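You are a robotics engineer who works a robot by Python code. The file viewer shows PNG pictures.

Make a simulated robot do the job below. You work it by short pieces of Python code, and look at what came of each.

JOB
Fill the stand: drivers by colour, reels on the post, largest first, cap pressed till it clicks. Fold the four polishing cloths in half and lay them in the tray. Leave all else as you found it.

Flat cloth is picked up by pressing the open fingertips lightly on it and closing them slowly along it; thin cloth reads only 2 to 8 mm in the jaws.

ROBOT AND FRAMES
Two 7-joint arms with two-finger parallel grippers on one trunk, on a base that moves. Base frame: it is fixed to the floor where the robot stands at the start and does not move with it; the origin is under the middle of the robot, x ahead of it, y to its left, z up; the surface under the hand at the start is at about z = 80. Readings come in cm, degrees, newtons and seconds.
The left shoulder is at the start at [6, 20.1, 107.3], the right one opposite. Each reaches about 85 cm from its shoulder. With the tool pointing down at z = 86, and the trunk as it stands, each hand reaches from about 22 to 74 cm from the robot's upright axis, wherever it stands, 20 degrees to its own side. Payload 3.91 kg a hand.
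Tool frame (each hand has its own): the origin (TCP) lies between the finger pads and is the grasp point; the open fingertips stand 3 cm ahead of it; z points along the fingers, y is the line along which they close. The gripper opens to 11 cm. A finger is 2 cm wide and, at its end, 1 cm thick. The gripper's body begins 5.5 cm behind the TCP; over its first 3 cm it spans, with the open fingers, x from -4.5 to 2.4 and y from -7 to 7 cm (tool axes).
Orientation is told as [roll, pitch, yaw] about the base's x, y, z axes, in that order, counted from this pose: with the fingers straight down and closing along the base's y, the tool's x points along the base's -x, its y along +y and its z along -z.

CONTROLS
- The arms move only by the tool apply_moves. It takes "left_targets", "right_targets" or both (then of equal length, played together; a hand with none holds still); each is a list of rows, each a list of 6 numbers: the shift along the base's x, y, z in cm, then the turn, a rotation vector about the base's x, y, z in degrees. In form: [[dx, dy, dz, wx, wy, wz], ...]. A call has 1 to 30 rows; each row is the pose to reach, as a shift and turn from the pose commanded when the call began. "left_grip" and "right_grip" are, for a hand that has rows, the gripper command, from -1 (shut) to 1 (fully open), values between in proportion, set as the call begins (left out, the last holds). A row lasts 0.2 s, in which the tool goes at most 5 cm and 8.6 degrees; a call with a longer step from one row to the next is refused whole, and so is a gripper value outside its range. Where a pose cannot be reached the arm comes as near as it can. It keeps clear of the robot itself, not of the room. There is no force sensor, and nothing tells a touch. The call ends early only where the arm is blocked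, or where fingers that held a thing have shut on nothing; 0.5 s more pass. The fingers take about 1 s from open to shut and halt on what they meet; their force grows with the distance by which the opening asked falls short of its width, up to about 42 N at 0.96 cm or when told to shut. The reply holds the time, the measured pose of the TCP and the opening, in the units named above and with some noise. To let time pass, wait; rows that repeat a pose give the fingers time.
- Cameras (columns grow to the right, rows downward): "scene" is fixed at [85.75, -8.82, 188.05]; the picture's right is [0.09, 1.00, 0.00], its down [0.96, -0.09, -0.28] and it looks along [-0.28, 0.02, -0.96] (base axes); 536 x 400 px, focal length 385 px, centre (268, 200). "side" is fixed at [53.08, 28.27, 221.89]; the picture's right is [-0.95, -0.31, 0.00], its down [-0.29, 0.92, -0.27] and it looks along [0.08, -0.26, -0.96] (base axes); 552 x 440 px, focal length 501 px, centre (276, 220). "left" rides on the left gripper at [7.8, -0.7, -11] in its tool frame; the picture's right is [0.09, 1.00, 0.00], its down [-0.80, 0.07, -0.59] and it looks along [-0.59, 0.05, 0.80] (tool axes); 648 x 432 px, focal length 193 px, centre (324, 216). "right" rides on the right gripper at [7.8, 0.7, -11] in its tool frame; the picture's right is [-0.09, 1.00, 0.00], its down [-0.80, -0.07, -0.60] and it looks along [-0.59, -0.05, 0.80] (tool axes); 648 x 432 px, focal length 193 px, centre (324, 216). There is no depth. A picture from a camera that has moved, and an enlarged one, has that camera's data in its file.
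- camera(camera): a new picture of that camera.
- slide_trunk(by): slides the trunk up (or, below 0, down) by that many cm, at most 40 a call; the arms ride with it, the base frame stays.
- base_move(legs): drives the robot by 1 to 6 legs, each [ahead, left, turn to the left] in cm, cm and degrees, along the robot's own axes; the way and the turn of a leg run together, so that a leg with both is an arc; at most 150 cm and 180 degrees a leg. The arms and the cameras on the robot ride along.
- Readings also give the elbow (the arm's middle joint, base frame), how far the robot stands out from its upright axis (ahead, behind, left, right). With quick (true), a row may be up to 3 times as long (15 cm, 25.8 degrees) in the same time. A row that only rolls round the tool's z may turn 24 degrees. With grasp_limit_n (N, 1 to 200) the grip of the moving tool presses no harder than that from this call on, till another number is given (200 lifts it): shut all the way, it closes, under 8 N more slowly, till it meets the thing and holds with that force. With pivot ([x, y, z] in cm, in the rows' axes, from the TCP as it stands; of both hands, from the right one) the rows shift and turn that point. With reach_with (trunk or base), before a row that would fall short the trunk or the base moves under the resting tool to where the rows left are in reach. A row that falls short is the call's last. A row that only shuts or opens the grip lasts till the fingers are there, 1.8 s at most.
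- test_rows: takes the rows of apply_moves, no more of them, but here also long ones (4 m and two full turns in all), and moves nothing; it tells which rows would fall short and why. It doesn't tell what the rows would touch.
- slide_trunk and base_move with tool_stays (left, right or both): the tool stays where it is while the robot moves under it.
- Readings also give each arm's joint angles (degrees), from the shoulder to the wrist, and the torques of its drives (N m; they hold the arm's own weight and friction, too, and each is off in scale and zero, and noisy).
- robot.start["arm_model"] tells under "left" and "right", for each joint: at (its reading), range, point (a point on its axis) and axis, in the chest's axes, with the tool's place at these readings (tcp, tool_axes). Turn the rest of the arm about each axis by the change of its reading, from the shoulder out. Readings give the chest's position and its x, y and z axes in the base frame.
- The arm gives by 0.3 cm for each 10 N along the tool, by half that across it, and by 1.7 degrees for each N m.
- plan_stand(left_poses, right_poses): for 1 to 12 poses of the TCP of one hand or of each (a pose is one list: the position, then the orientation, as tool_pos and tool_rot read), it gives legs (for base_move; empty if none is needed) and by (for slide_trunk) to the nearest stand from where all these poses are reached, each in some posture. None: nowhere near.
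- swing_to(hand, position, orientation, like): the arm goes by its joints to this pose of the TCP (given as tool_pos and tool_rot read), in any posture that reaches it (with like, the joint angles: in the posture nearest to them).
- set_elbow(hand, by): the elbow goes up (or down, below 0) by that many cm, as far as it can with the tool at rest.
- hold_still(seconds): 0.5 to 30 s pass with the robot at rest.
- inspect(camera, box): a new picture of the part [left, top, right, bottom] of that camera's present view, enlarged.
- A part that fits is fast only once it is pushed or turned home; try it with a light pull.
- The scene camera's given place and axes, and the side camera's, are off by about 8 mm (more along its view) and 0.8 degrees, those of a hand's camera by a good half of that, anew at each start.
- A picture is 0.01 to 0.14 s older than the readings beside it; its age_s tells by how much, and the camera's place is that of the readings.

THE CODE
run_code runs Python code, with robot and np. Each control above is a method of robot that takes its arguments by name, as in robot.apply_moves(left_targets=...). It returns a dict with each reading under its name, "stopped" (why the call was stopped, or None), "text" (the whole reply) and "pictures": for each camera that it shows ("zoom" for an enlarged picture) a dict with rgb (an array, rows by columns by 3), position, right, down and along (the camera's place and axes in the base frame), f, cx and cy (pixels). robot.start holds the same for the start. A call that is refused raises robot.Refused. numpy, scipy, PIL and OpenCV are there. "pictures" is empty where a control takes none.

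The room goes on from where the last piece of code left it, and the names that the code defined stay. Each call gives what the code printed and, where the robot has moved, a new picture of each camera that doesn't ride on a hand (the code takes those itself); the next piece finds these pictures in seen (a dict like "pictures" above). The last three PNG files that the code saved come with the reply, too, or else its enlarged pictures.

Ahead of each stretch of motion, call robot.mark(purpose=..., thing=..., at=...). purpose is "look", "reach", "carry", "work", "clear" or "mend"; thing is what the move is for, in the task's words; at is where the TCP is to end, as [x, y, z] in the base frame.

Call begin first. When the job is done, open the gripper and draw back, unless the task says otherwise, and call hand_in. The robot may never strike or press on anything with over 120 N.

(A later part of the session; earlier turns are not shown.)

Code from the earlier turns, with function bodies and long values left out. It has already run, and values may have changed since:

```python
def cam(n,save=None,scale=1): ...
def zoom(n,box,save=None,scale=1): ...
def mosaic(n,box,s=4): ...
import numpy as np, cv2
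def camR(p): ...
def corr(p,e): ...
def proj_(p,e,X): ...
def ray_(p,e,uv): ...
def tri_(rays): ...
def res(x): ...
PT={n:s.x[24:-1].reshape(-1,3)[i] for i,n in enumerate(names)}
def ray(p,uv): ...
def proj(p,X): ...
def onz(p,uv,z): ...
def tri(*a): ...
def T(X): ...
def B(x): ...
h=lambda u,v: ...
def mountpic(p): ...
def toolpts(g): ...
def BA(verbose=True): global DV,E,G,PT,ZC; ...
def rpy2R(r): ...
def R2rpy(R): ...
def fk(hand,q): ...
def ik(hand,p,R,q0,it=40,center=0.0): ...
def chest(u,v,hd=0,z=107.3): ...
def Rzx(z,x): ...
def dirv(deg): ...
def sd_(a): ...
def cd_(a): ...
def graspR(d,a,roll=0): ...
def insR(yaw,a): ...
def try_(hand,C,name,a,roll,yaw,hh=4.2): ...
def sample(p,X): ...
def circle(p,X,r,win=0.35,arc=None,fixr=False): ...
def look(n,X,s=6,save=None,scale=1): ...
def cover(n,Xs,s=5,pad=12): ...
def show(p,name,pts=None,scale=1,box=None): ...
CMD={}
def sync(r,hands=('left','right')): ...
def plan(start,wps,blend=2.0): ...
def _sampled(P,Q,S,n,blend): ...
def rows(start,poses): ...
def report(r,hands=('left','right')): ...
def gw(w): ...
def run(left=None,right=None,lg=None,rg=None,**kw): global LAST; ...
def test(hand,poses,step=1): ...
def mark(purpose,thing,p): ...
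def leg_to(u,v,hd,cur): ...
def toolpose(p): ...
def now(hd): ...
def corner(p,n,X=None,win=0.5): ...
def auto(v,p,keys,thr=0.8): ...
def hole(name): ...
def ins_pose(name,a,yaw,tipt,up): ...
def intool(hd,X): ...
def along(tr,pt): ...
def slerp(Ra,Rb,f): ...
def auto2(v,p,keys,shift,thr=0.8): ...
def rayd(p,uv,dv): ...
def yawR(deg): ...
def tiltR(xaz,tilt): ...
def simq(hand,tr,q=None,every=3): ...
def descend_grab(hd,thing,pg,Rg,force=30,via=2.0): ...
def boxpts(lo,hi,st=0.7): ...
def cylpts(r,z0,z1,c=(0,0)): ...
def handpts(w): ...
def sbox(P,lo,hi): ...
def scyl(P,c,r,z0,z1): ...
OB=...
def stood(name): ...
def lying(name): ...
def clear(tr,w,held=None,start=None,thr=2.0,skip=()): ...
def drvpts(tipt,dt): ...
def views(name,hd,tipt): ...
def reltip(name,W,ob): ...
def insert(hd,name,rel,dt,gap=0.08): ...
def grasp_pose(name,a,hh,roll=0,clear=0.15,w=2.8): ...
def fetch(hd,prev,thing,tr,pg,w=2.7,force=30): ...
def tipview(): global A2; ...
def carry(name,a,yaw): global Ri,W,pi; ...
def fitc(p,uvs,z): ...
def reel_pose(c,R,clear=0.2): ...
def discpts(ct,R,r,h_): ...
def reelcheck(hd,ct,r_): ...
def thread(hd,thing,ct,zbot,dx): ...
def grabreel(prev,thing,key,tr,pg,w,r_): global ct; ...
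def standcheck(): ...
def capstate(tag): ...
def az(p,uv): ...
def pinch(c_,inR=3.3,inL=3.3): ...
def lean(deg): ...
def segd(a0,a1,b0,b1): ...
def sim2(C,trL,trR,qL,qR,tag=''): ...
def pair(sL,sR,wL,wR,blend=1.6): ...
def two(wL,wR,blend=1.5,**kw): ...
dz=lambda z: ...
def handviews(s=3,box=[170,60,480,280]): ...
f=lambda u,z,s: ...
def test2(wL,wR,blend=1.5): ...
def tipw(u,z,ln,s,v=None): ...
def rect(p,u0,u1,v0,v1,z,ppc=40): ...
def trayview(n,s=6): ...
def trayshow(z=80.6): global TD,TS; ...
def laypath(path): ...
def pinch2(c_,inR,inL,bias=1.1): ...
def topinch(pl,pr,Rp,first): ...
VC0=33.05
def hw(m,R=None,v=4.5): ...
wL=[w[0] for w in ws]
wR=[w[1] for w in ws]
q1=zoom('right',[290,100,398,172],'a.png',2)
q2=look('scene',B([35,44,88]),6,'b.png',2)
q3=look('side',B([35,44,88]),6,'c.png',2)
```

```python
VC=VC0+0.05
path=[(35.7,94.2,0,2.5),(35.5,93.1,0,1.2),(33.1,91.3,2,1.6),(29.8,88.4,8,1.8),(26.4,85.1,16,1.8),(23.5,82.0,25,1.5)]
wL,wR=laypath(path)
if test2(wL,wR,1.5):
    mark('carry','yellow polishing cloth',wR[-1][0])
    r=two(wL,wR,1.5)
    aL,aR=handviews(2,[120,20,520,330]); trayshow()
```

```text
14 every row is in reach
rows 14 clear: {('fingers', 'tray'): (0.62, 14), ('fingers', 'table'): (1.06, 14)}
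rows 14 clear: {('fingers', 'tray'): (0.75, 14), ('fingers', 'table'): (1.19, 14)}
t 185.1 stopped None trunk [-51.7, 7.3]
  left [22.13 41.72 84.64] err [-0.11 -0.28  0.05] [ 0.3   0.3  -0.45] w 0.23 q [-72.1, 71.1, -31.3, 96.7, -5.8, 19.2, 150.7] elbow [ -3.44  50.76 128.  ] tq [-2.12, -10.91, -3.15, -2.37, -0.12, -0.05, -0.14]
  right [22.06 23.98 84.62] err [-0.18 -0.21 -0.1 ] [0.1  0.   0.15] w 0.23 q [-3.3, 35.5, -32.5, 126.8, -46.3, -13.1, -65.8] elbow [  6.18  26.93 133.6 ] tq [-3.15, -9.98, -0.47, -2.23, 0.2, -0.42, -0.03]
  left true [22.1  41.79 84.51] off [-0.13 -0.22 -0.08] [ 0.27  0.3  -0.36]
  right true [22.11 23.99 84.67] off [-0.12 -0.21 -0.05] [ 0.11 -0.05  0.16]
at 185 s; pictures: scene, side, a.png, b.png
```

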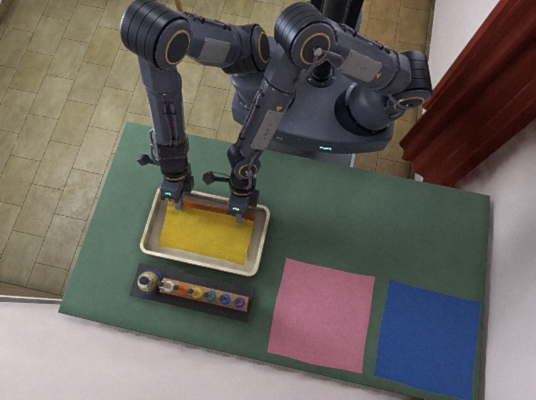

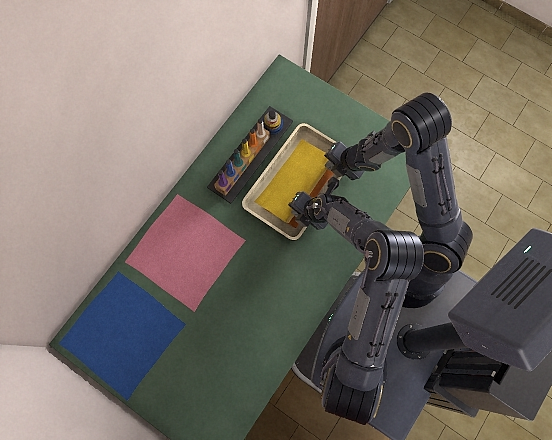

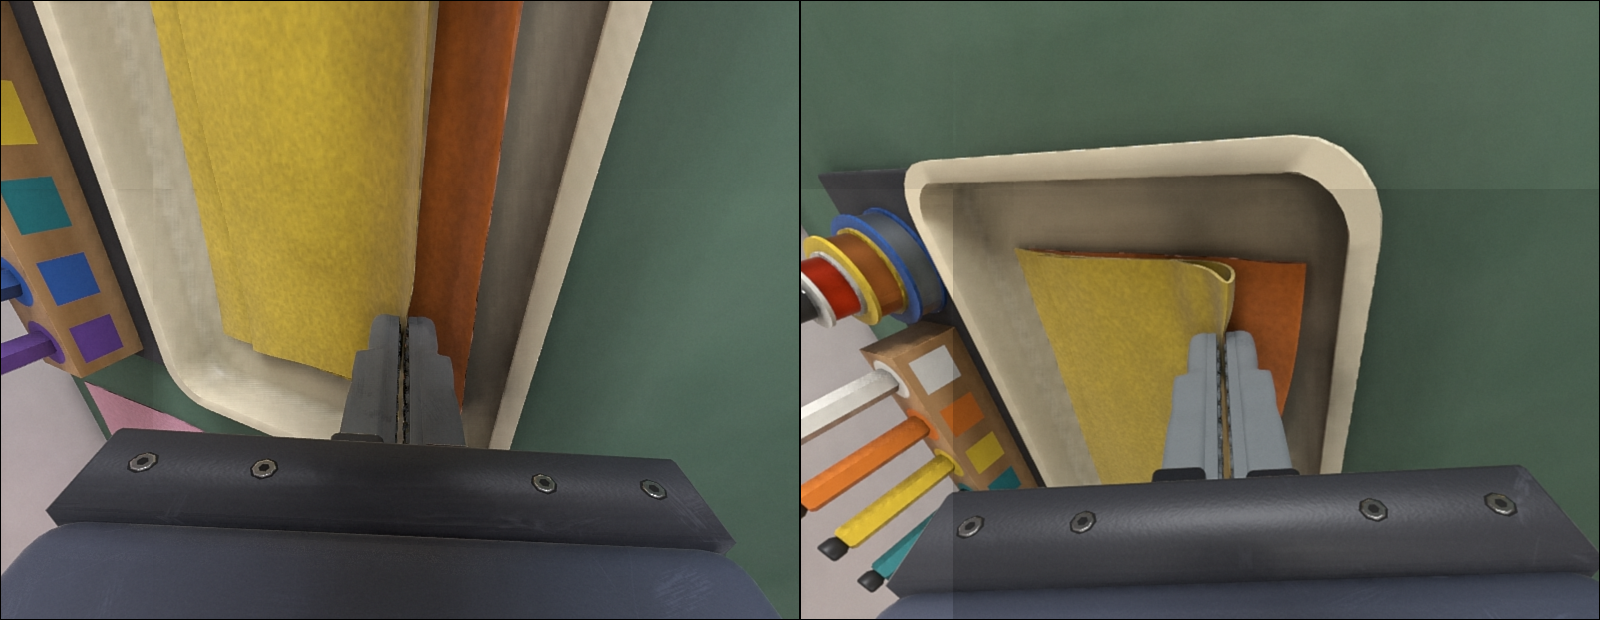

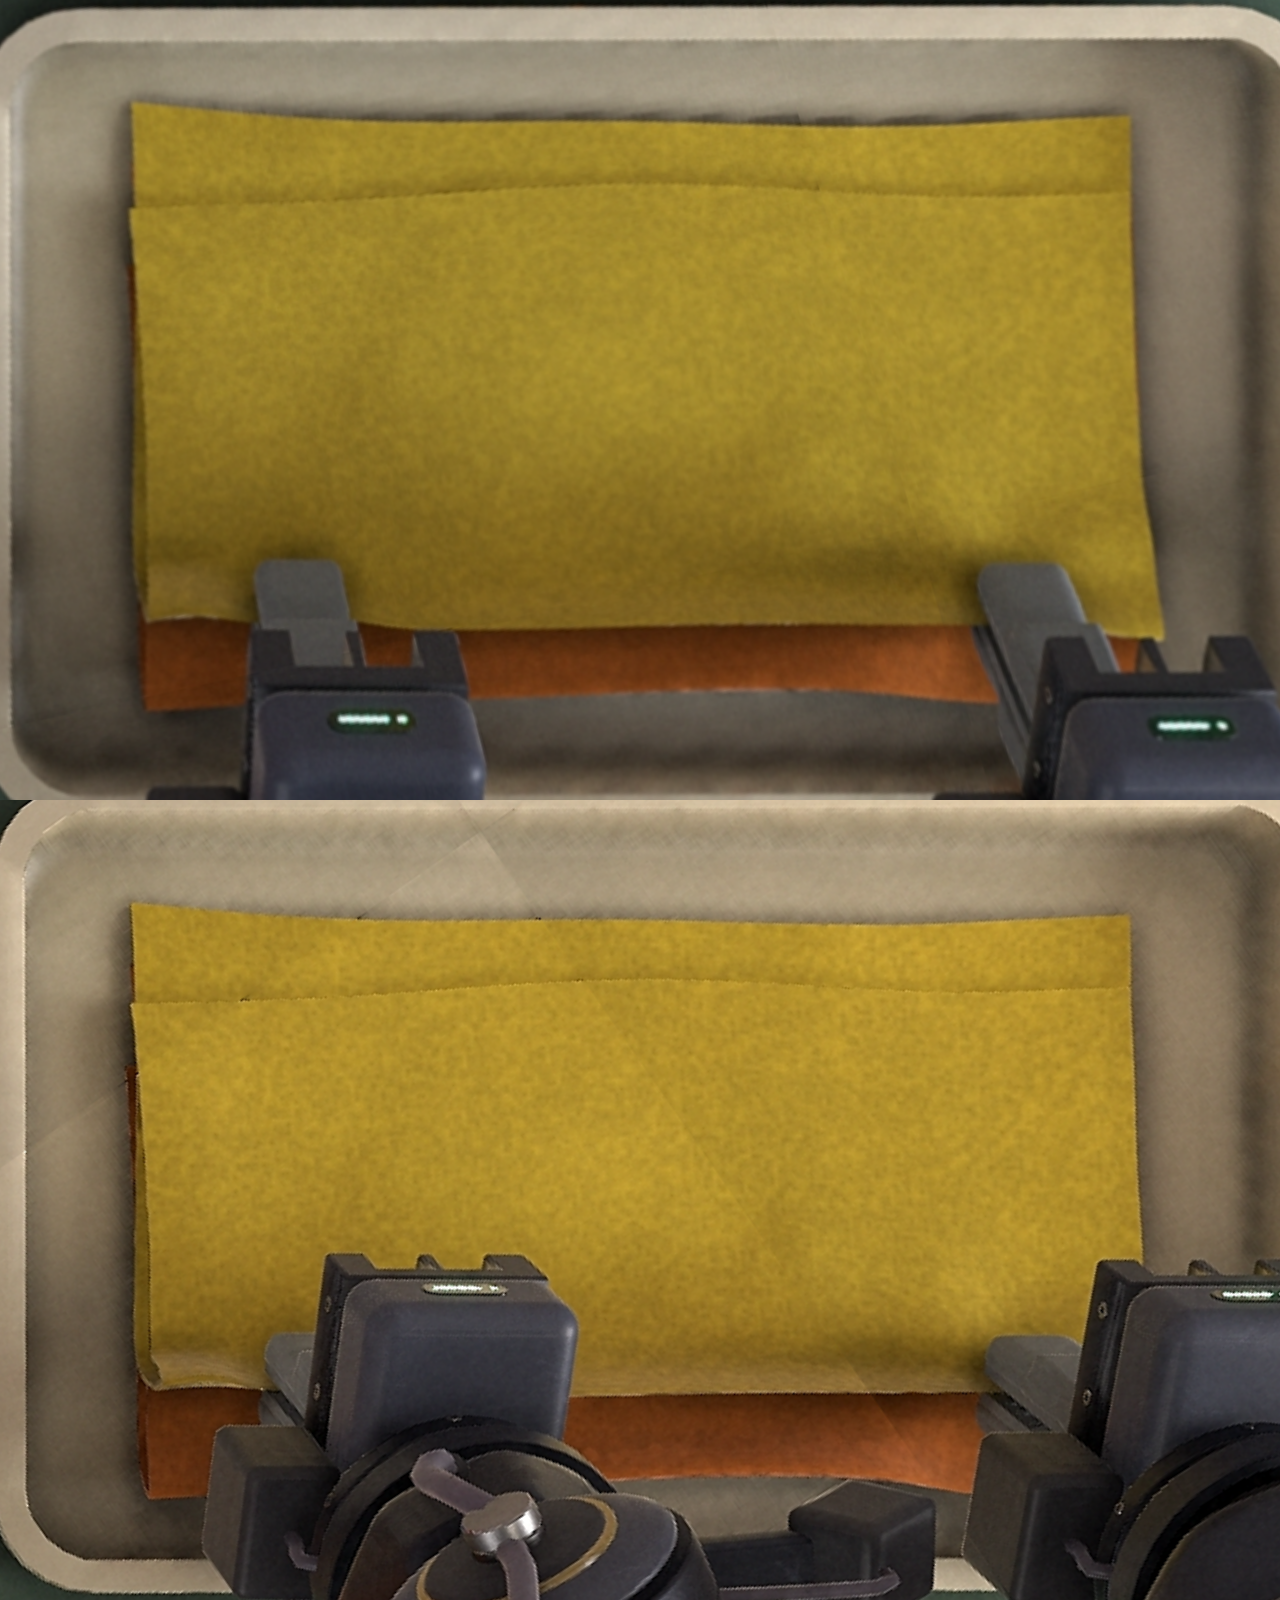

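```python
pl,RL=CMD['left']; pr,RR=CMD['right']
ax=-RR[:,2]
def rel(p,R): return [(p,R),(p+0.05*ax,R),(p+0.15*ax,R),(p+0.4*ax,R),(p+1.0*ax,R),(p+2.2*ax,R),(p+3.8*ax+dz(0.2),R),(p+5.0*ax+dz(0.6),R)]
mark('clear','yellow polishing cloth',pr+5*ax)
r=run(left=rel(pl,RL),right=rel(pr,RR),lg=2.4,rg=2.4)
trayshow()
print([k for k in PT if k[-1] in '1234'])
```

```text
t 188.4 stopped None trunk [-51.7, 7.3]
  left [19.98 41.73 89.76] err [-0.14 -0.27  0.04] [ 0.4   0.4  -0.45] w 2.41 q [-76.1, 63.1, -31.8, 100.0, -7.8, 24.9, 151.9] elbow [ -6.03  53.43 131.7 ] tq [-2.3, -9.93, -2.87, -2.76, -0.15, -0.21, -0.05]
  right [19.96 23.99 89.65] err [-0.15 -0.21 -0.2 ] [0.2  0.   0.15] w 2.41 q [1.0, 20.8, -24.5, 131.0, -52.5, -1.4, -63.8] elbow [ -1.39  24.32 136.9 ] tq [-3.0, -7.87, 0.43, -2.53, 0.1, -0.55, 0.04]
['B1', 'B2', 'B3', 'B4', 'O1', 'O2', 'O3', 'O4', 'P1', 'P2', 'P3', 'P4', 'Y1', 'Y2', 'Y3', 'Y4', 'h1', 'h2', 'h3', 'h4']
at 188 s; pictures: scene, side, b.png
```

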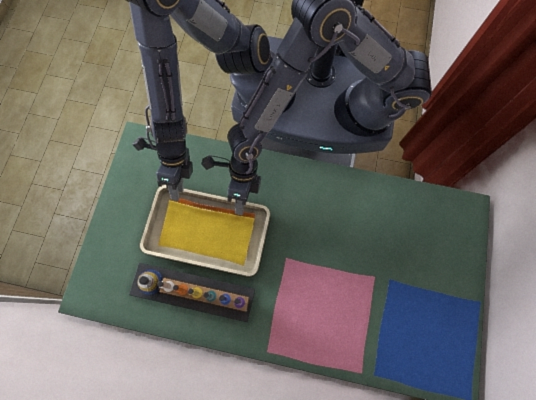

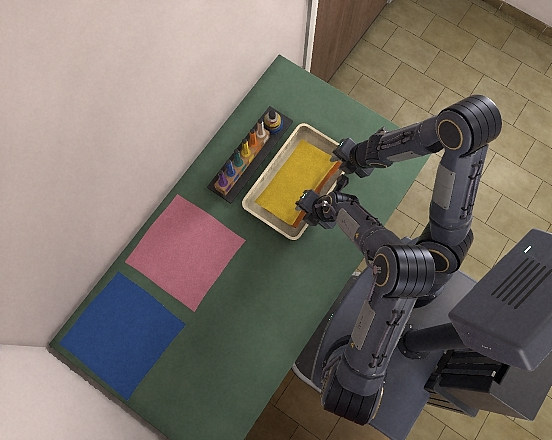

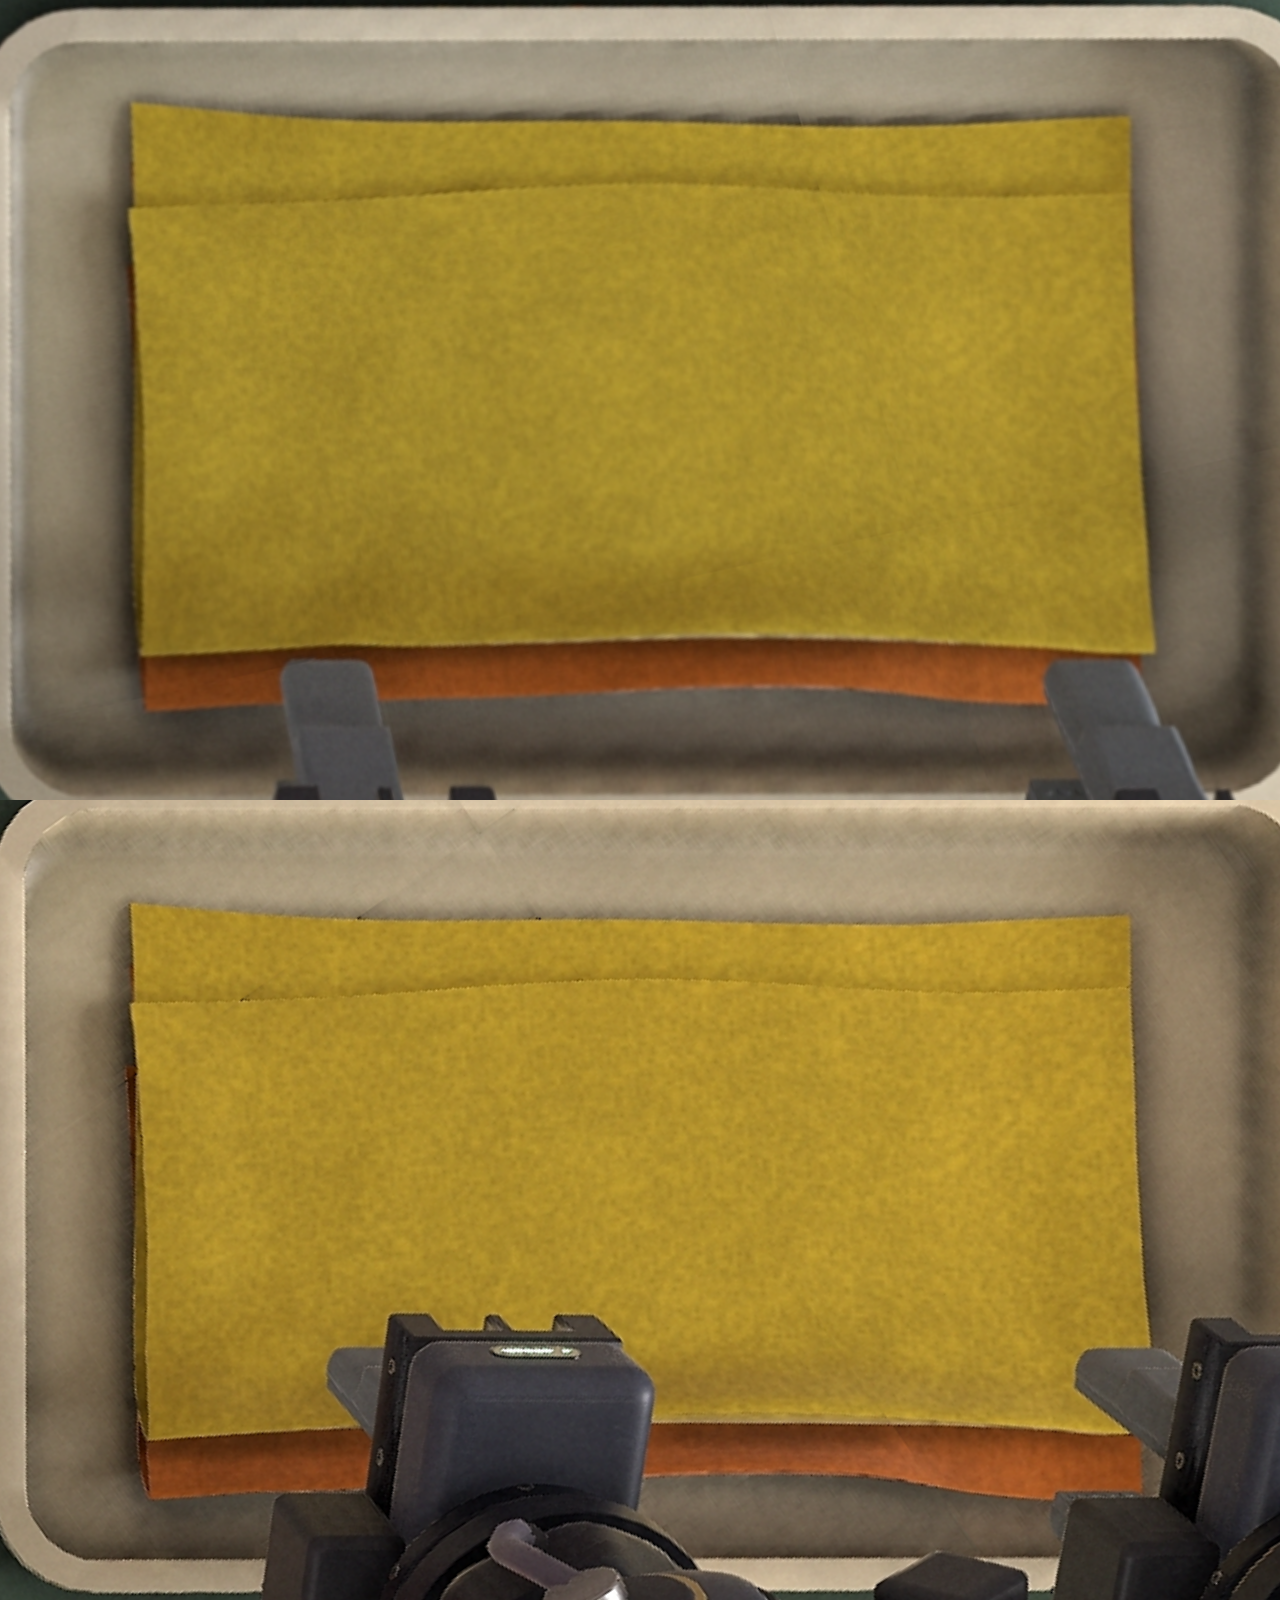

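```python
pl,pr,Rp=pinch2('P',3.2,3.2); print(pl,pr,Rp, list(OB))
cl,cr=CMD['left'][0],CMD['right'][0]
wL=[(cl+[3,8,3],slerp(CMD['left'][1],Rp,0.3),4.0),(pl+[-5,-2.5,7],Rp,4.5),(pl+dz(2.5),Rp,3),(pl+dz(0.5),Rp,1.5),(pl+dz(-0.09),Rp,0.4)]
wR=[(cr+[3,8,3],slerp(CMD['right'][1],Rp,0.3)),(pr+[-5,-2.5,7],Rp),(pr+dz(2.5),Rp),(pr+dz(0.5),Rp),(pr+dz(0.04),Rp)]
print(test2(wL,wR,1.8))
tL,tR=pair(CMD['left'],CMD['right'],wL,wR,1.8); clear(tR,4.3,None,CMD['right'],thr=6)
ps=look('scene',B([43,69,80]),3,'a.png',2)
c=[T(PT['P'+str(i)]) for i in(1,2,3,4)]; print(c); print(proj(ps,[PT['P'+str(i)] for i in(1,2,3,4)])*2)
```

```text
[44.14 78.5  83.  ] [44.3  59.89 83.  ] [[ 0.01 -1.    0.  ]
 [-1.   -0.01  0.  ]
 [ 0.   -0.   -1.  ]] ['table', 'wall', 'lwall', 'tray', 'plate', 'block', 'post', 'orange', 'purple', 'blue', 'chest', 'teal', 'yellow', 'white', 'rb', 'ry', 'rw', 'cap']
17 every row is in reach
rows 17 clear: {('fingers', 'table'): (-0.05, 17)}
rows 17 clear: {('fingers', 'table'): (0.08, 17), ('cam', 'purple'): (1.33, 16.3)}
True
rows 17 clear: {('fingers', 'table'): (0.08, 17), ('fingers', 'tray'): (2.93, 0.3), ('body', 'purple'): (4.79, 9.3), ('fingers', 'block'): (5.38, 9.3), ('fingers', 'purple'): (5.86, 9), ('cam', 'purple'): (1.33, 16.3), ('cam', 'blue'): (5.13, 17)}
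[array([30.63, 56.64, 80.05]), array([30.43, 81.64, 80.04]), array([55.59, 81.74, 80.05]), array([55.82, 56.72, 80.04])]
[[326.49  71.27]
 [861.52 184.33]
 [782.73 767.4 ]
 [211.48 638.7 ]]
at 188 s; pictures: scene, side, a.png
```

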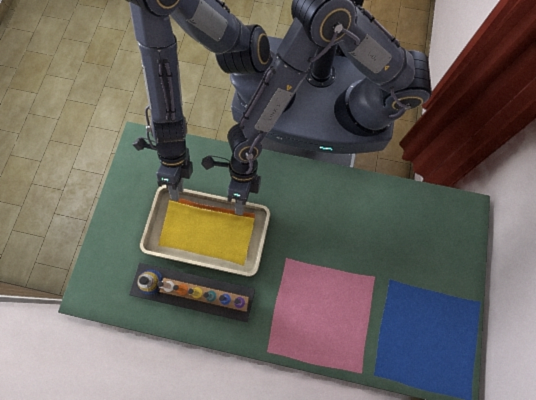

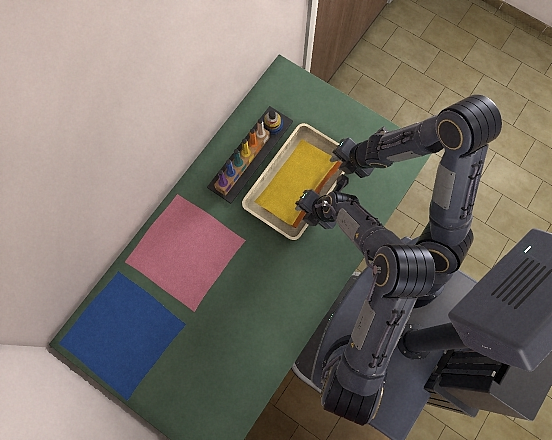

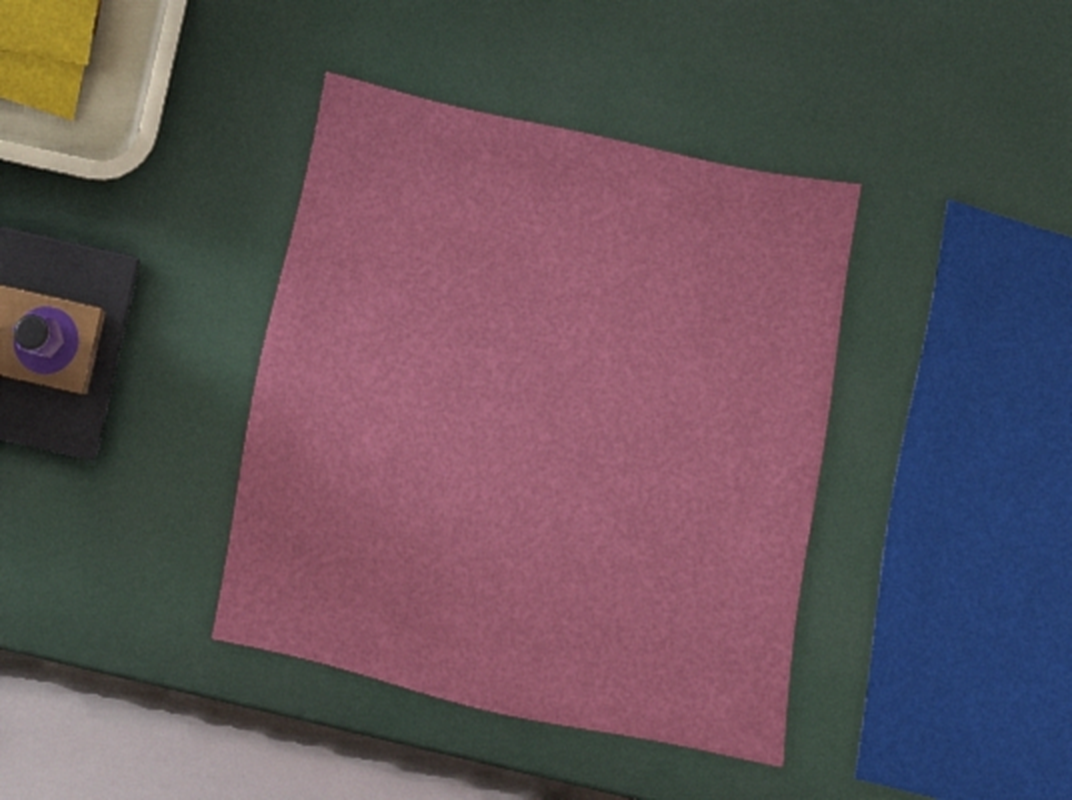

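```python
pl,pr,Rp=pinch2('P',3.8,3.0)
wL=[(cl+[3,8,3],slerp(CMD['left'][1],Rp,0.3),4.0),(pl+[-5,-1.5,7],Rp,4.5),(pl+dz(2.5),Rp,3),(pl+dz(0.5),Rp,1.5),(pl+dz(-0.04),Rp,0.4)]
wR=[(cr+[3,8,3],slerp(CMD['right'][1],Rp,0.3)),(pr+[-5,-1.5,7],Rp),(pr+dz(2.5),Rp),(pr+dz(0.5),Rp),(pr+dz(0.09),Rp)]
if test2(wL,wR,1.8):
    mark('reach','pink polishing cloth',pr)
    r=two(wL,wR,1.8,lg=4.3,rg=4.3)
    aL,aR=handviews()
```

```text
17 every row is in reach
rows 17 clear: {('fingers', 'table'): (0.0, 17)}
rows 17 clear: {('fingers', 'table'): (0.13, 17)}
t 192.0 stopped None trunk [-51.7, 7.3]
  left [43.98 78.58 83.13] err [-0.16 -0.12  0.17] [ 0.    0.   -0.44] w 4.32 q [-3.8, 66.0, -17.4, 57.0, -5.1, 56.7, 89.7] elbow [ 17.57  78.34 120.9 ] tq [-5.97, -11.92, 1.05, -3.73, 0.3, -0.2, -0.09]
  right [44.13 60.52 83.09] err [-0.16  0.03  0.  ] [-0.1  -0.   -0.14] w 4.32 q [-20.7, 86.0, 3.2, 31.2, -23.1, 71.7, -60.4] elbow [ 18.28  45.64 113.5 ] tq [-5.22, -18.47, 0.7, -5.26, -0.1, -0.32, 0.0]
  left true [43.96 78.64 83.01] off [-0.18 -0.05  0.05] [-0.01 -0.06 -0.39]
  right true [44.21 60.51 83.14] off [-0.08  0.02  0.05] [-0.1   0.01 -0.09]
at 192 s; pictures: scene, side, a.png
```

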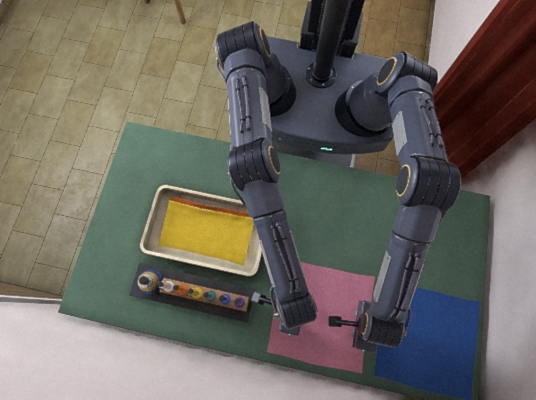

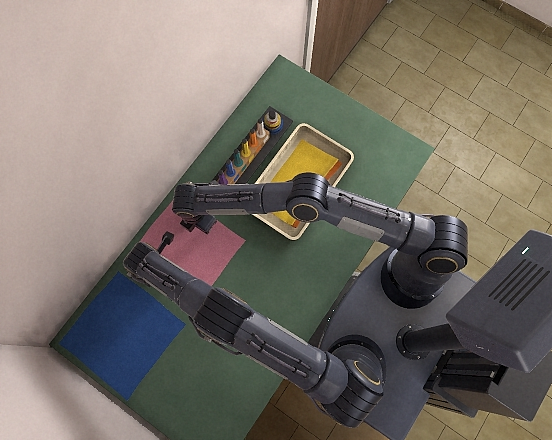

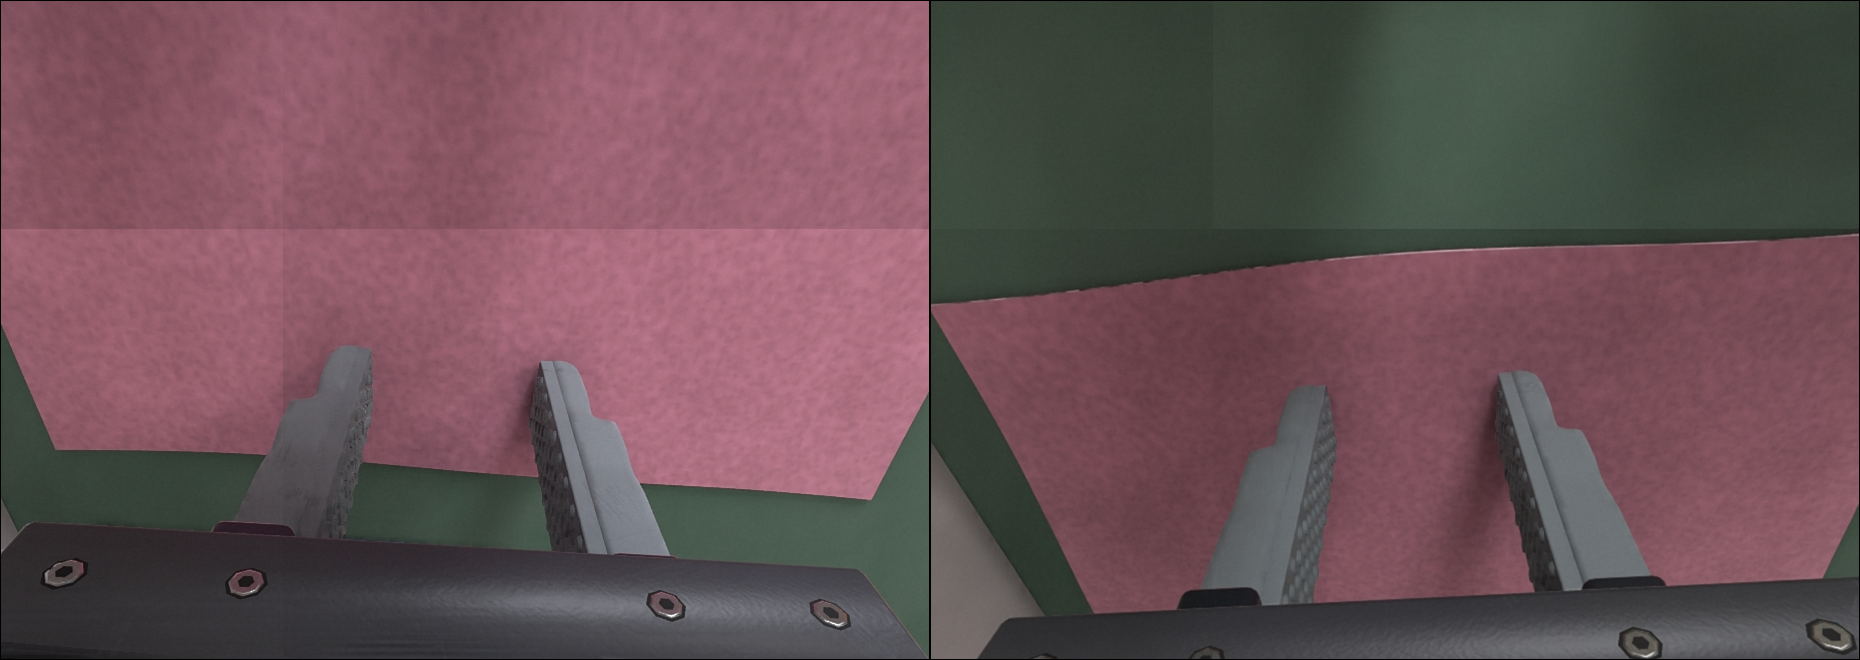

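```python
mark('work','pink polishing cloth',CMD['right'][0])
tl=(CMD['left'][0]-dz(0.03),CMD['left'][1]); tr_=(CMD['right'][0]-dz(0.03),CMD['right'][1])
r=run(left=[tl]*12,right=[tr_]*12,lg=0,rg=0,grasp_limit_n=16)
for hd in('left','right'):
    p,R=now(hd); print(hd,p,p-CMD[hd][0])
_=handviews()
```

```text
t 196.9 stopped None trunk [-51.7, 7.3]
  left [44.12 78.54 83.14] err [-0.02 -0.16  0.21] [ 0.2   0.1  -0.44] w 0.23 q [-4.0, 66.3, -17.5, 56.6, -5.1, 57.0, 89.8] elbow [ 17.6   78.24 120.8 ] tq [-5.41, -11.36, 0.52, -2.47, 0.04, 0.27, -0.08]
  right [44.15 60.49 83.11] err [-0.14 -0.    0.05] [0.3  0.1  0.06] w 0.23 q [-20.5, 85.8, 3.3, 31.6, -23.0, 71.4, -60.6] elbow [ 18.21  45.51 113.6 ] tq [-5.24, -18.22, 0.35, -4.57, -0.12, 0.07, 0.09]
left [44.1  78.6  83.01] [-0.04 -0.09  0.08]
right [44.23 60.48 83.15] [-0.06 -0.01  0.09]
at 197 s; pictures: scene, side, a.png
```

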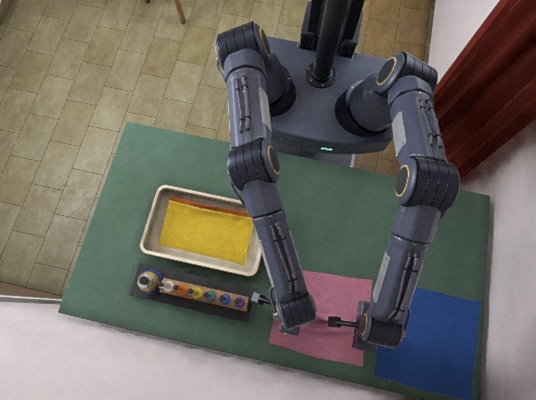

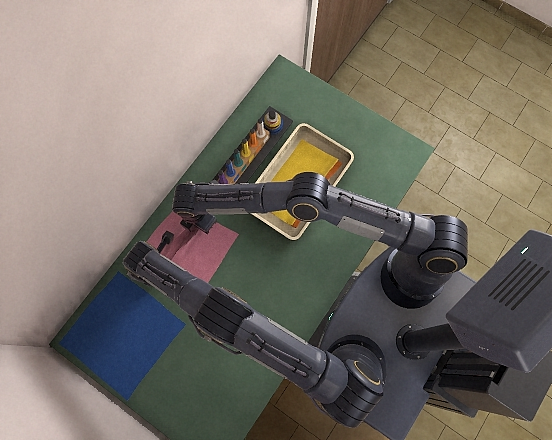

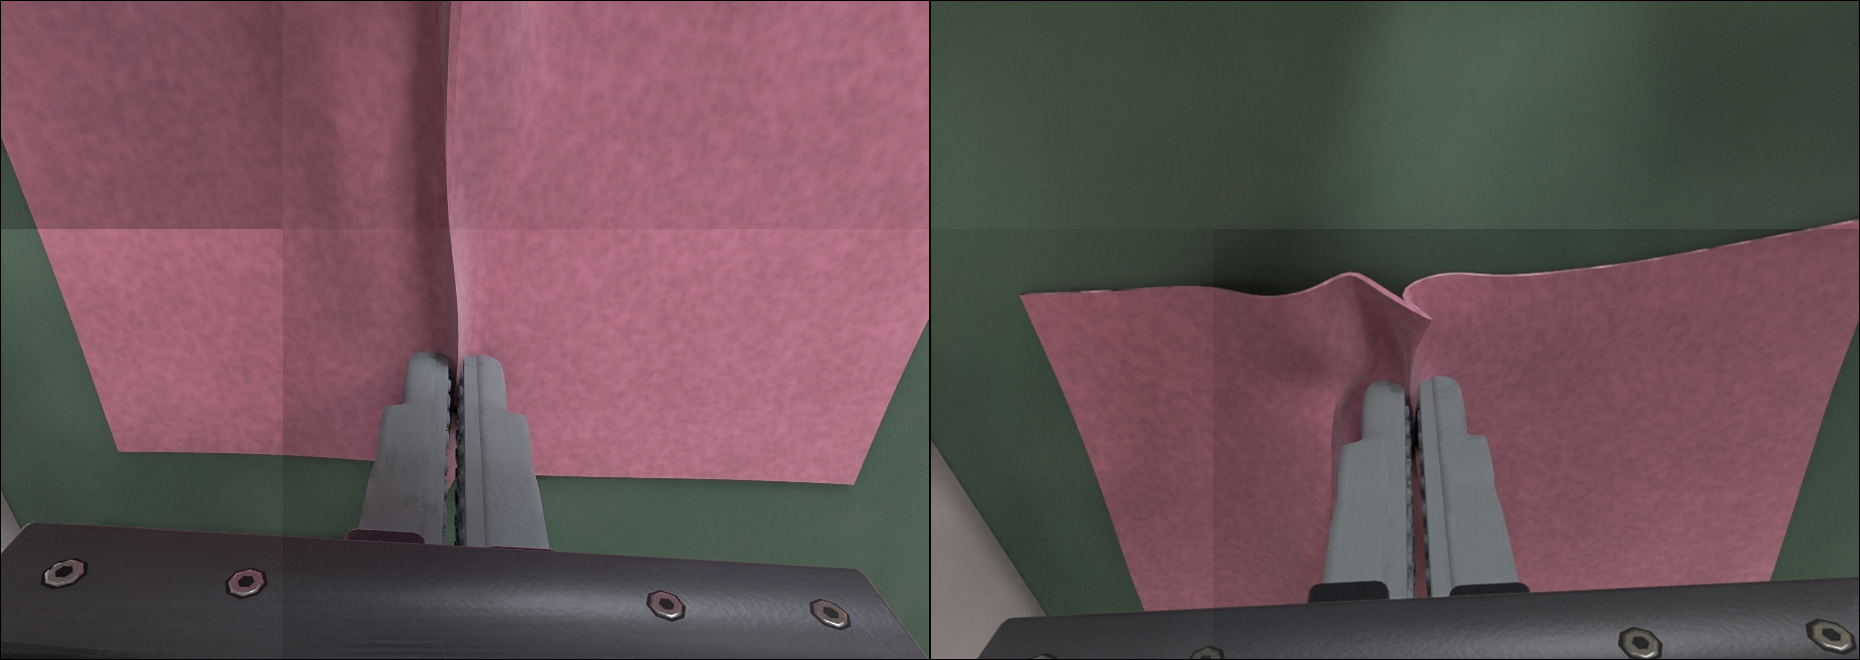

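```python
for hd in('left','right'):
    p,R=now(hd); CMD[hd]=(np.array([CMD[hd][0][0],CMD[hd][0][1],CMD[hd][0][2]]),CMD[hd][1])
pl,RL=CMD['left']; pr,RR=CMD['right']
sep=np.linalg.norm((pl-pr)[:2])-0.08; print(sep)
VC=33.85
midp=(pl+pr)/2
ws=[((pl+dz(2),RL,1.2),(pr+dz(2),RR,1.2)),((pl+[-0.5,0,11],RL,2.5),(pr+[-0.5,0,11],RR,2.5)),hw([40.5,midp[1]-0.5,99.6],v=3),hw([35.6,midp[1]-7,100.0],v=3),hw([35.3,VC+8,100.0],v=4.2),hw([35.4,VC,99.7],v=2.8)]
wL=[w[0] for w in ws]; wR=[w[1] for w in ws]
if test2(wL,wR,2.2):
    mark('carry','pink polishing cloth',wR[-1][0])
    r=two(wL,wR,2.2)
    q1=zoom('right',[290,90,398,162],'a.png',2); q1['name']='right'
    q2=look('scene',B([35,44,88]),6,'b.png',2)
    q3=look('side',B([35,44,88]),6,'c.png',2)
```

```text
18.130757136049635
21 every row is in reach
rows 21 clear: {('fingers', 'table'): (0.06, 0.3)}
rows 21 clear: {('fingers', 'table'): (0.19, 0.3)}
t 202.3 stopped None trunk [-51.7, 7.3]
  left [35.21 42.67 99.58] err [-0.19 -0.25  0.01] [ 0.1   0.4  -0.05] w 0.23 q [-41.4, 67.6, -14.3, 46.1, -3.1, 78.7, 125.6] elbow [ 10.18  60.63 126.5 ] tq [-5.02, -13.52, -0.07, -4.32, -0.13, 0.11, -0.08]
  right [35.24 24.64 99.5 ] err [-0.16 -0.14 -0.2 ] [0.1  0.   0.05] w 0.23 q [7.1, 35.7, 1.2, 76.3, -22.4, 67.2, -87.8] elbow [  6.15  23.57 132.2 ] tq [-4.32, -14.88, 1.57, -5.51, -0.16, -0.03, 0.05]
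  left true [35.18 42.72 99.47] off [-0.22 -0.19 -0.1 ] [0.02 0.33 0.04]
  right true [35.32 24.64 99.53] off [-0.08 -0.14 -0.17] [ 0.08 -0.01  0.01]
at 202 s; pictures: scene, side, a.png, b.png, c.png
```

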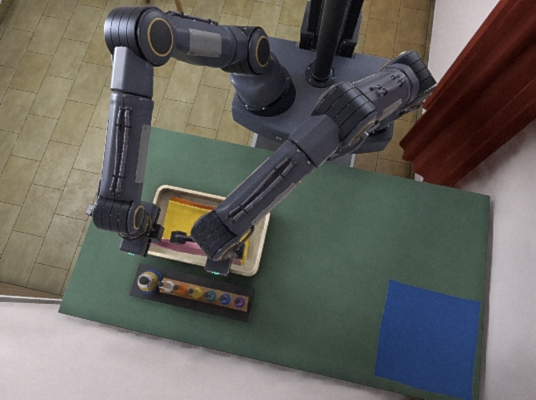

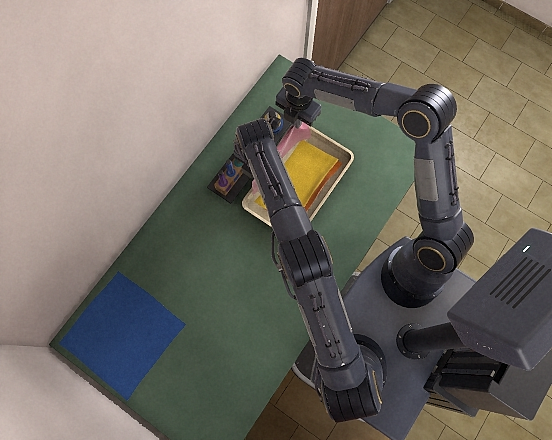

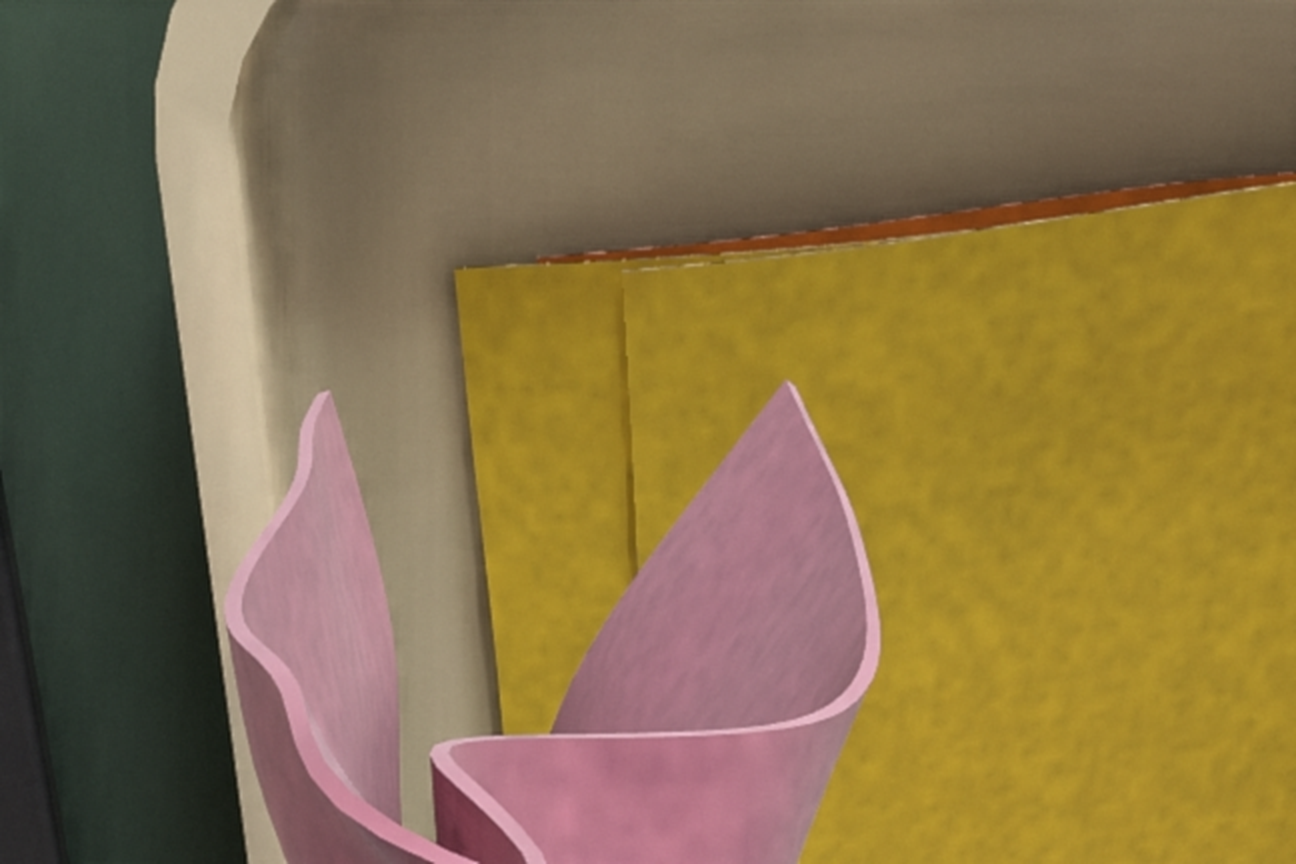

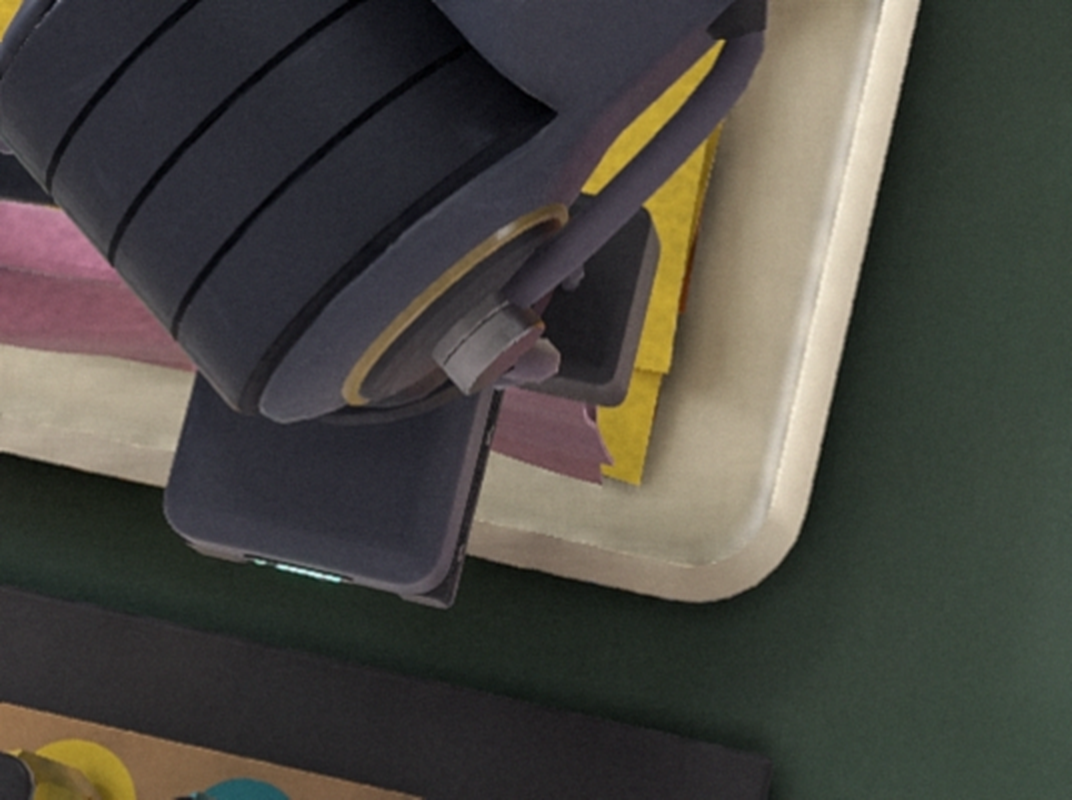

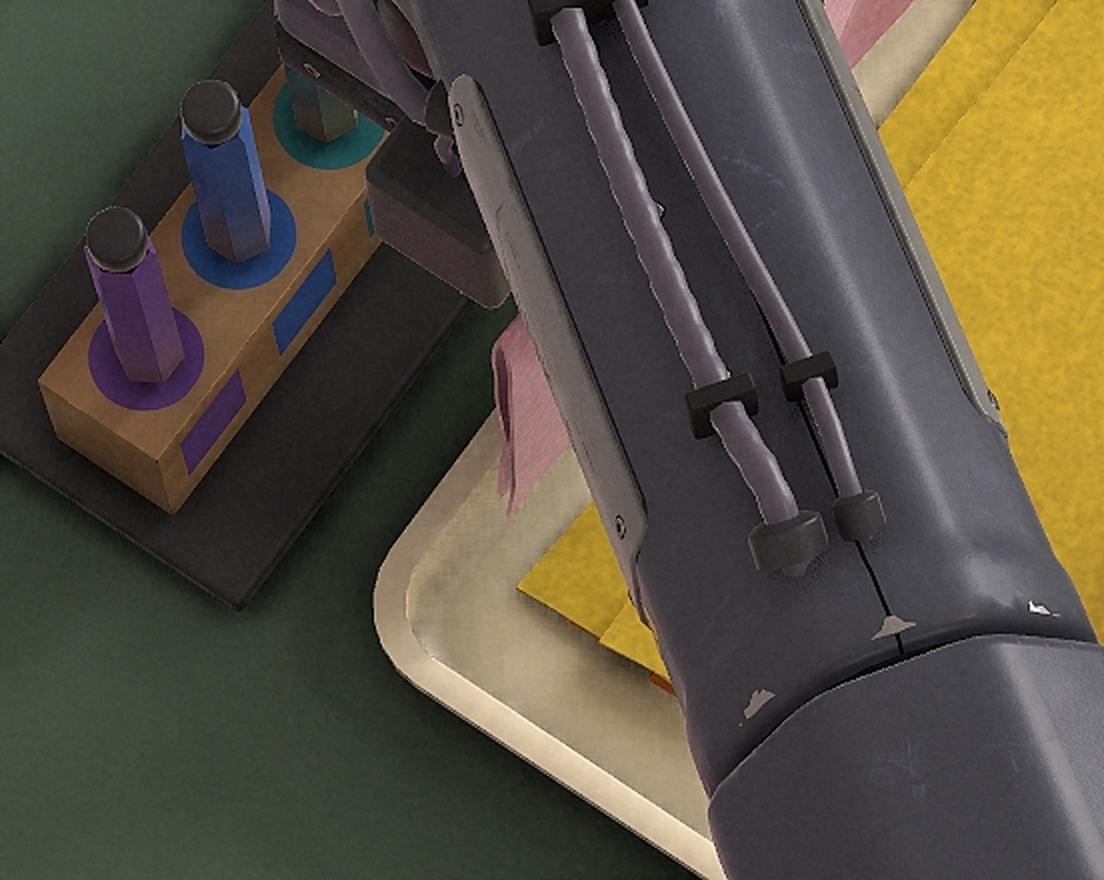

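```python
aL,aR=handviews(3,[200,40,440,260])
for a,b in [((610,462),(510,517)),((602,484),(500,497)),((587,408),(495,348))]:
    X=tri((q2,np.array(a)/2),(q3,np.array(b)/2)); print(T(X))
q4=look('scene',B([35,24,88]),6,'b.png',2)
q5=look('side',B([35,24,88]),6,'c.png',2)
for z in (83,84,85,86,87,88):
    print(z,T(onz(q1,np.array((790,383))/2,z)),T(onz(q1,np.array((326,393))/2,z)))
```

```text
[35.56 45.41 85.07]
[36.05 45.28 85.28]
[35.67 45.46 96.28]
83 [31.7  21.77 83.  ] [36.65 21.46 83.  ]
84 [31.82 21.58 84.  ] [36.6  21.28 84.  ]
85 [31.95 21.39 85.  ] [36.54 21.1  85.  ]
86 [32.07 21.2  86.  ] [36.48 20.93 86.  ]
87 [32.2  21.01 87.  ] [36.42 20.75 87.  ]
88 [32.32 20.82 88.  ] [36.37 20.57 88.  ]
at 202 s; pictures: a.png, b.png, c.png
```

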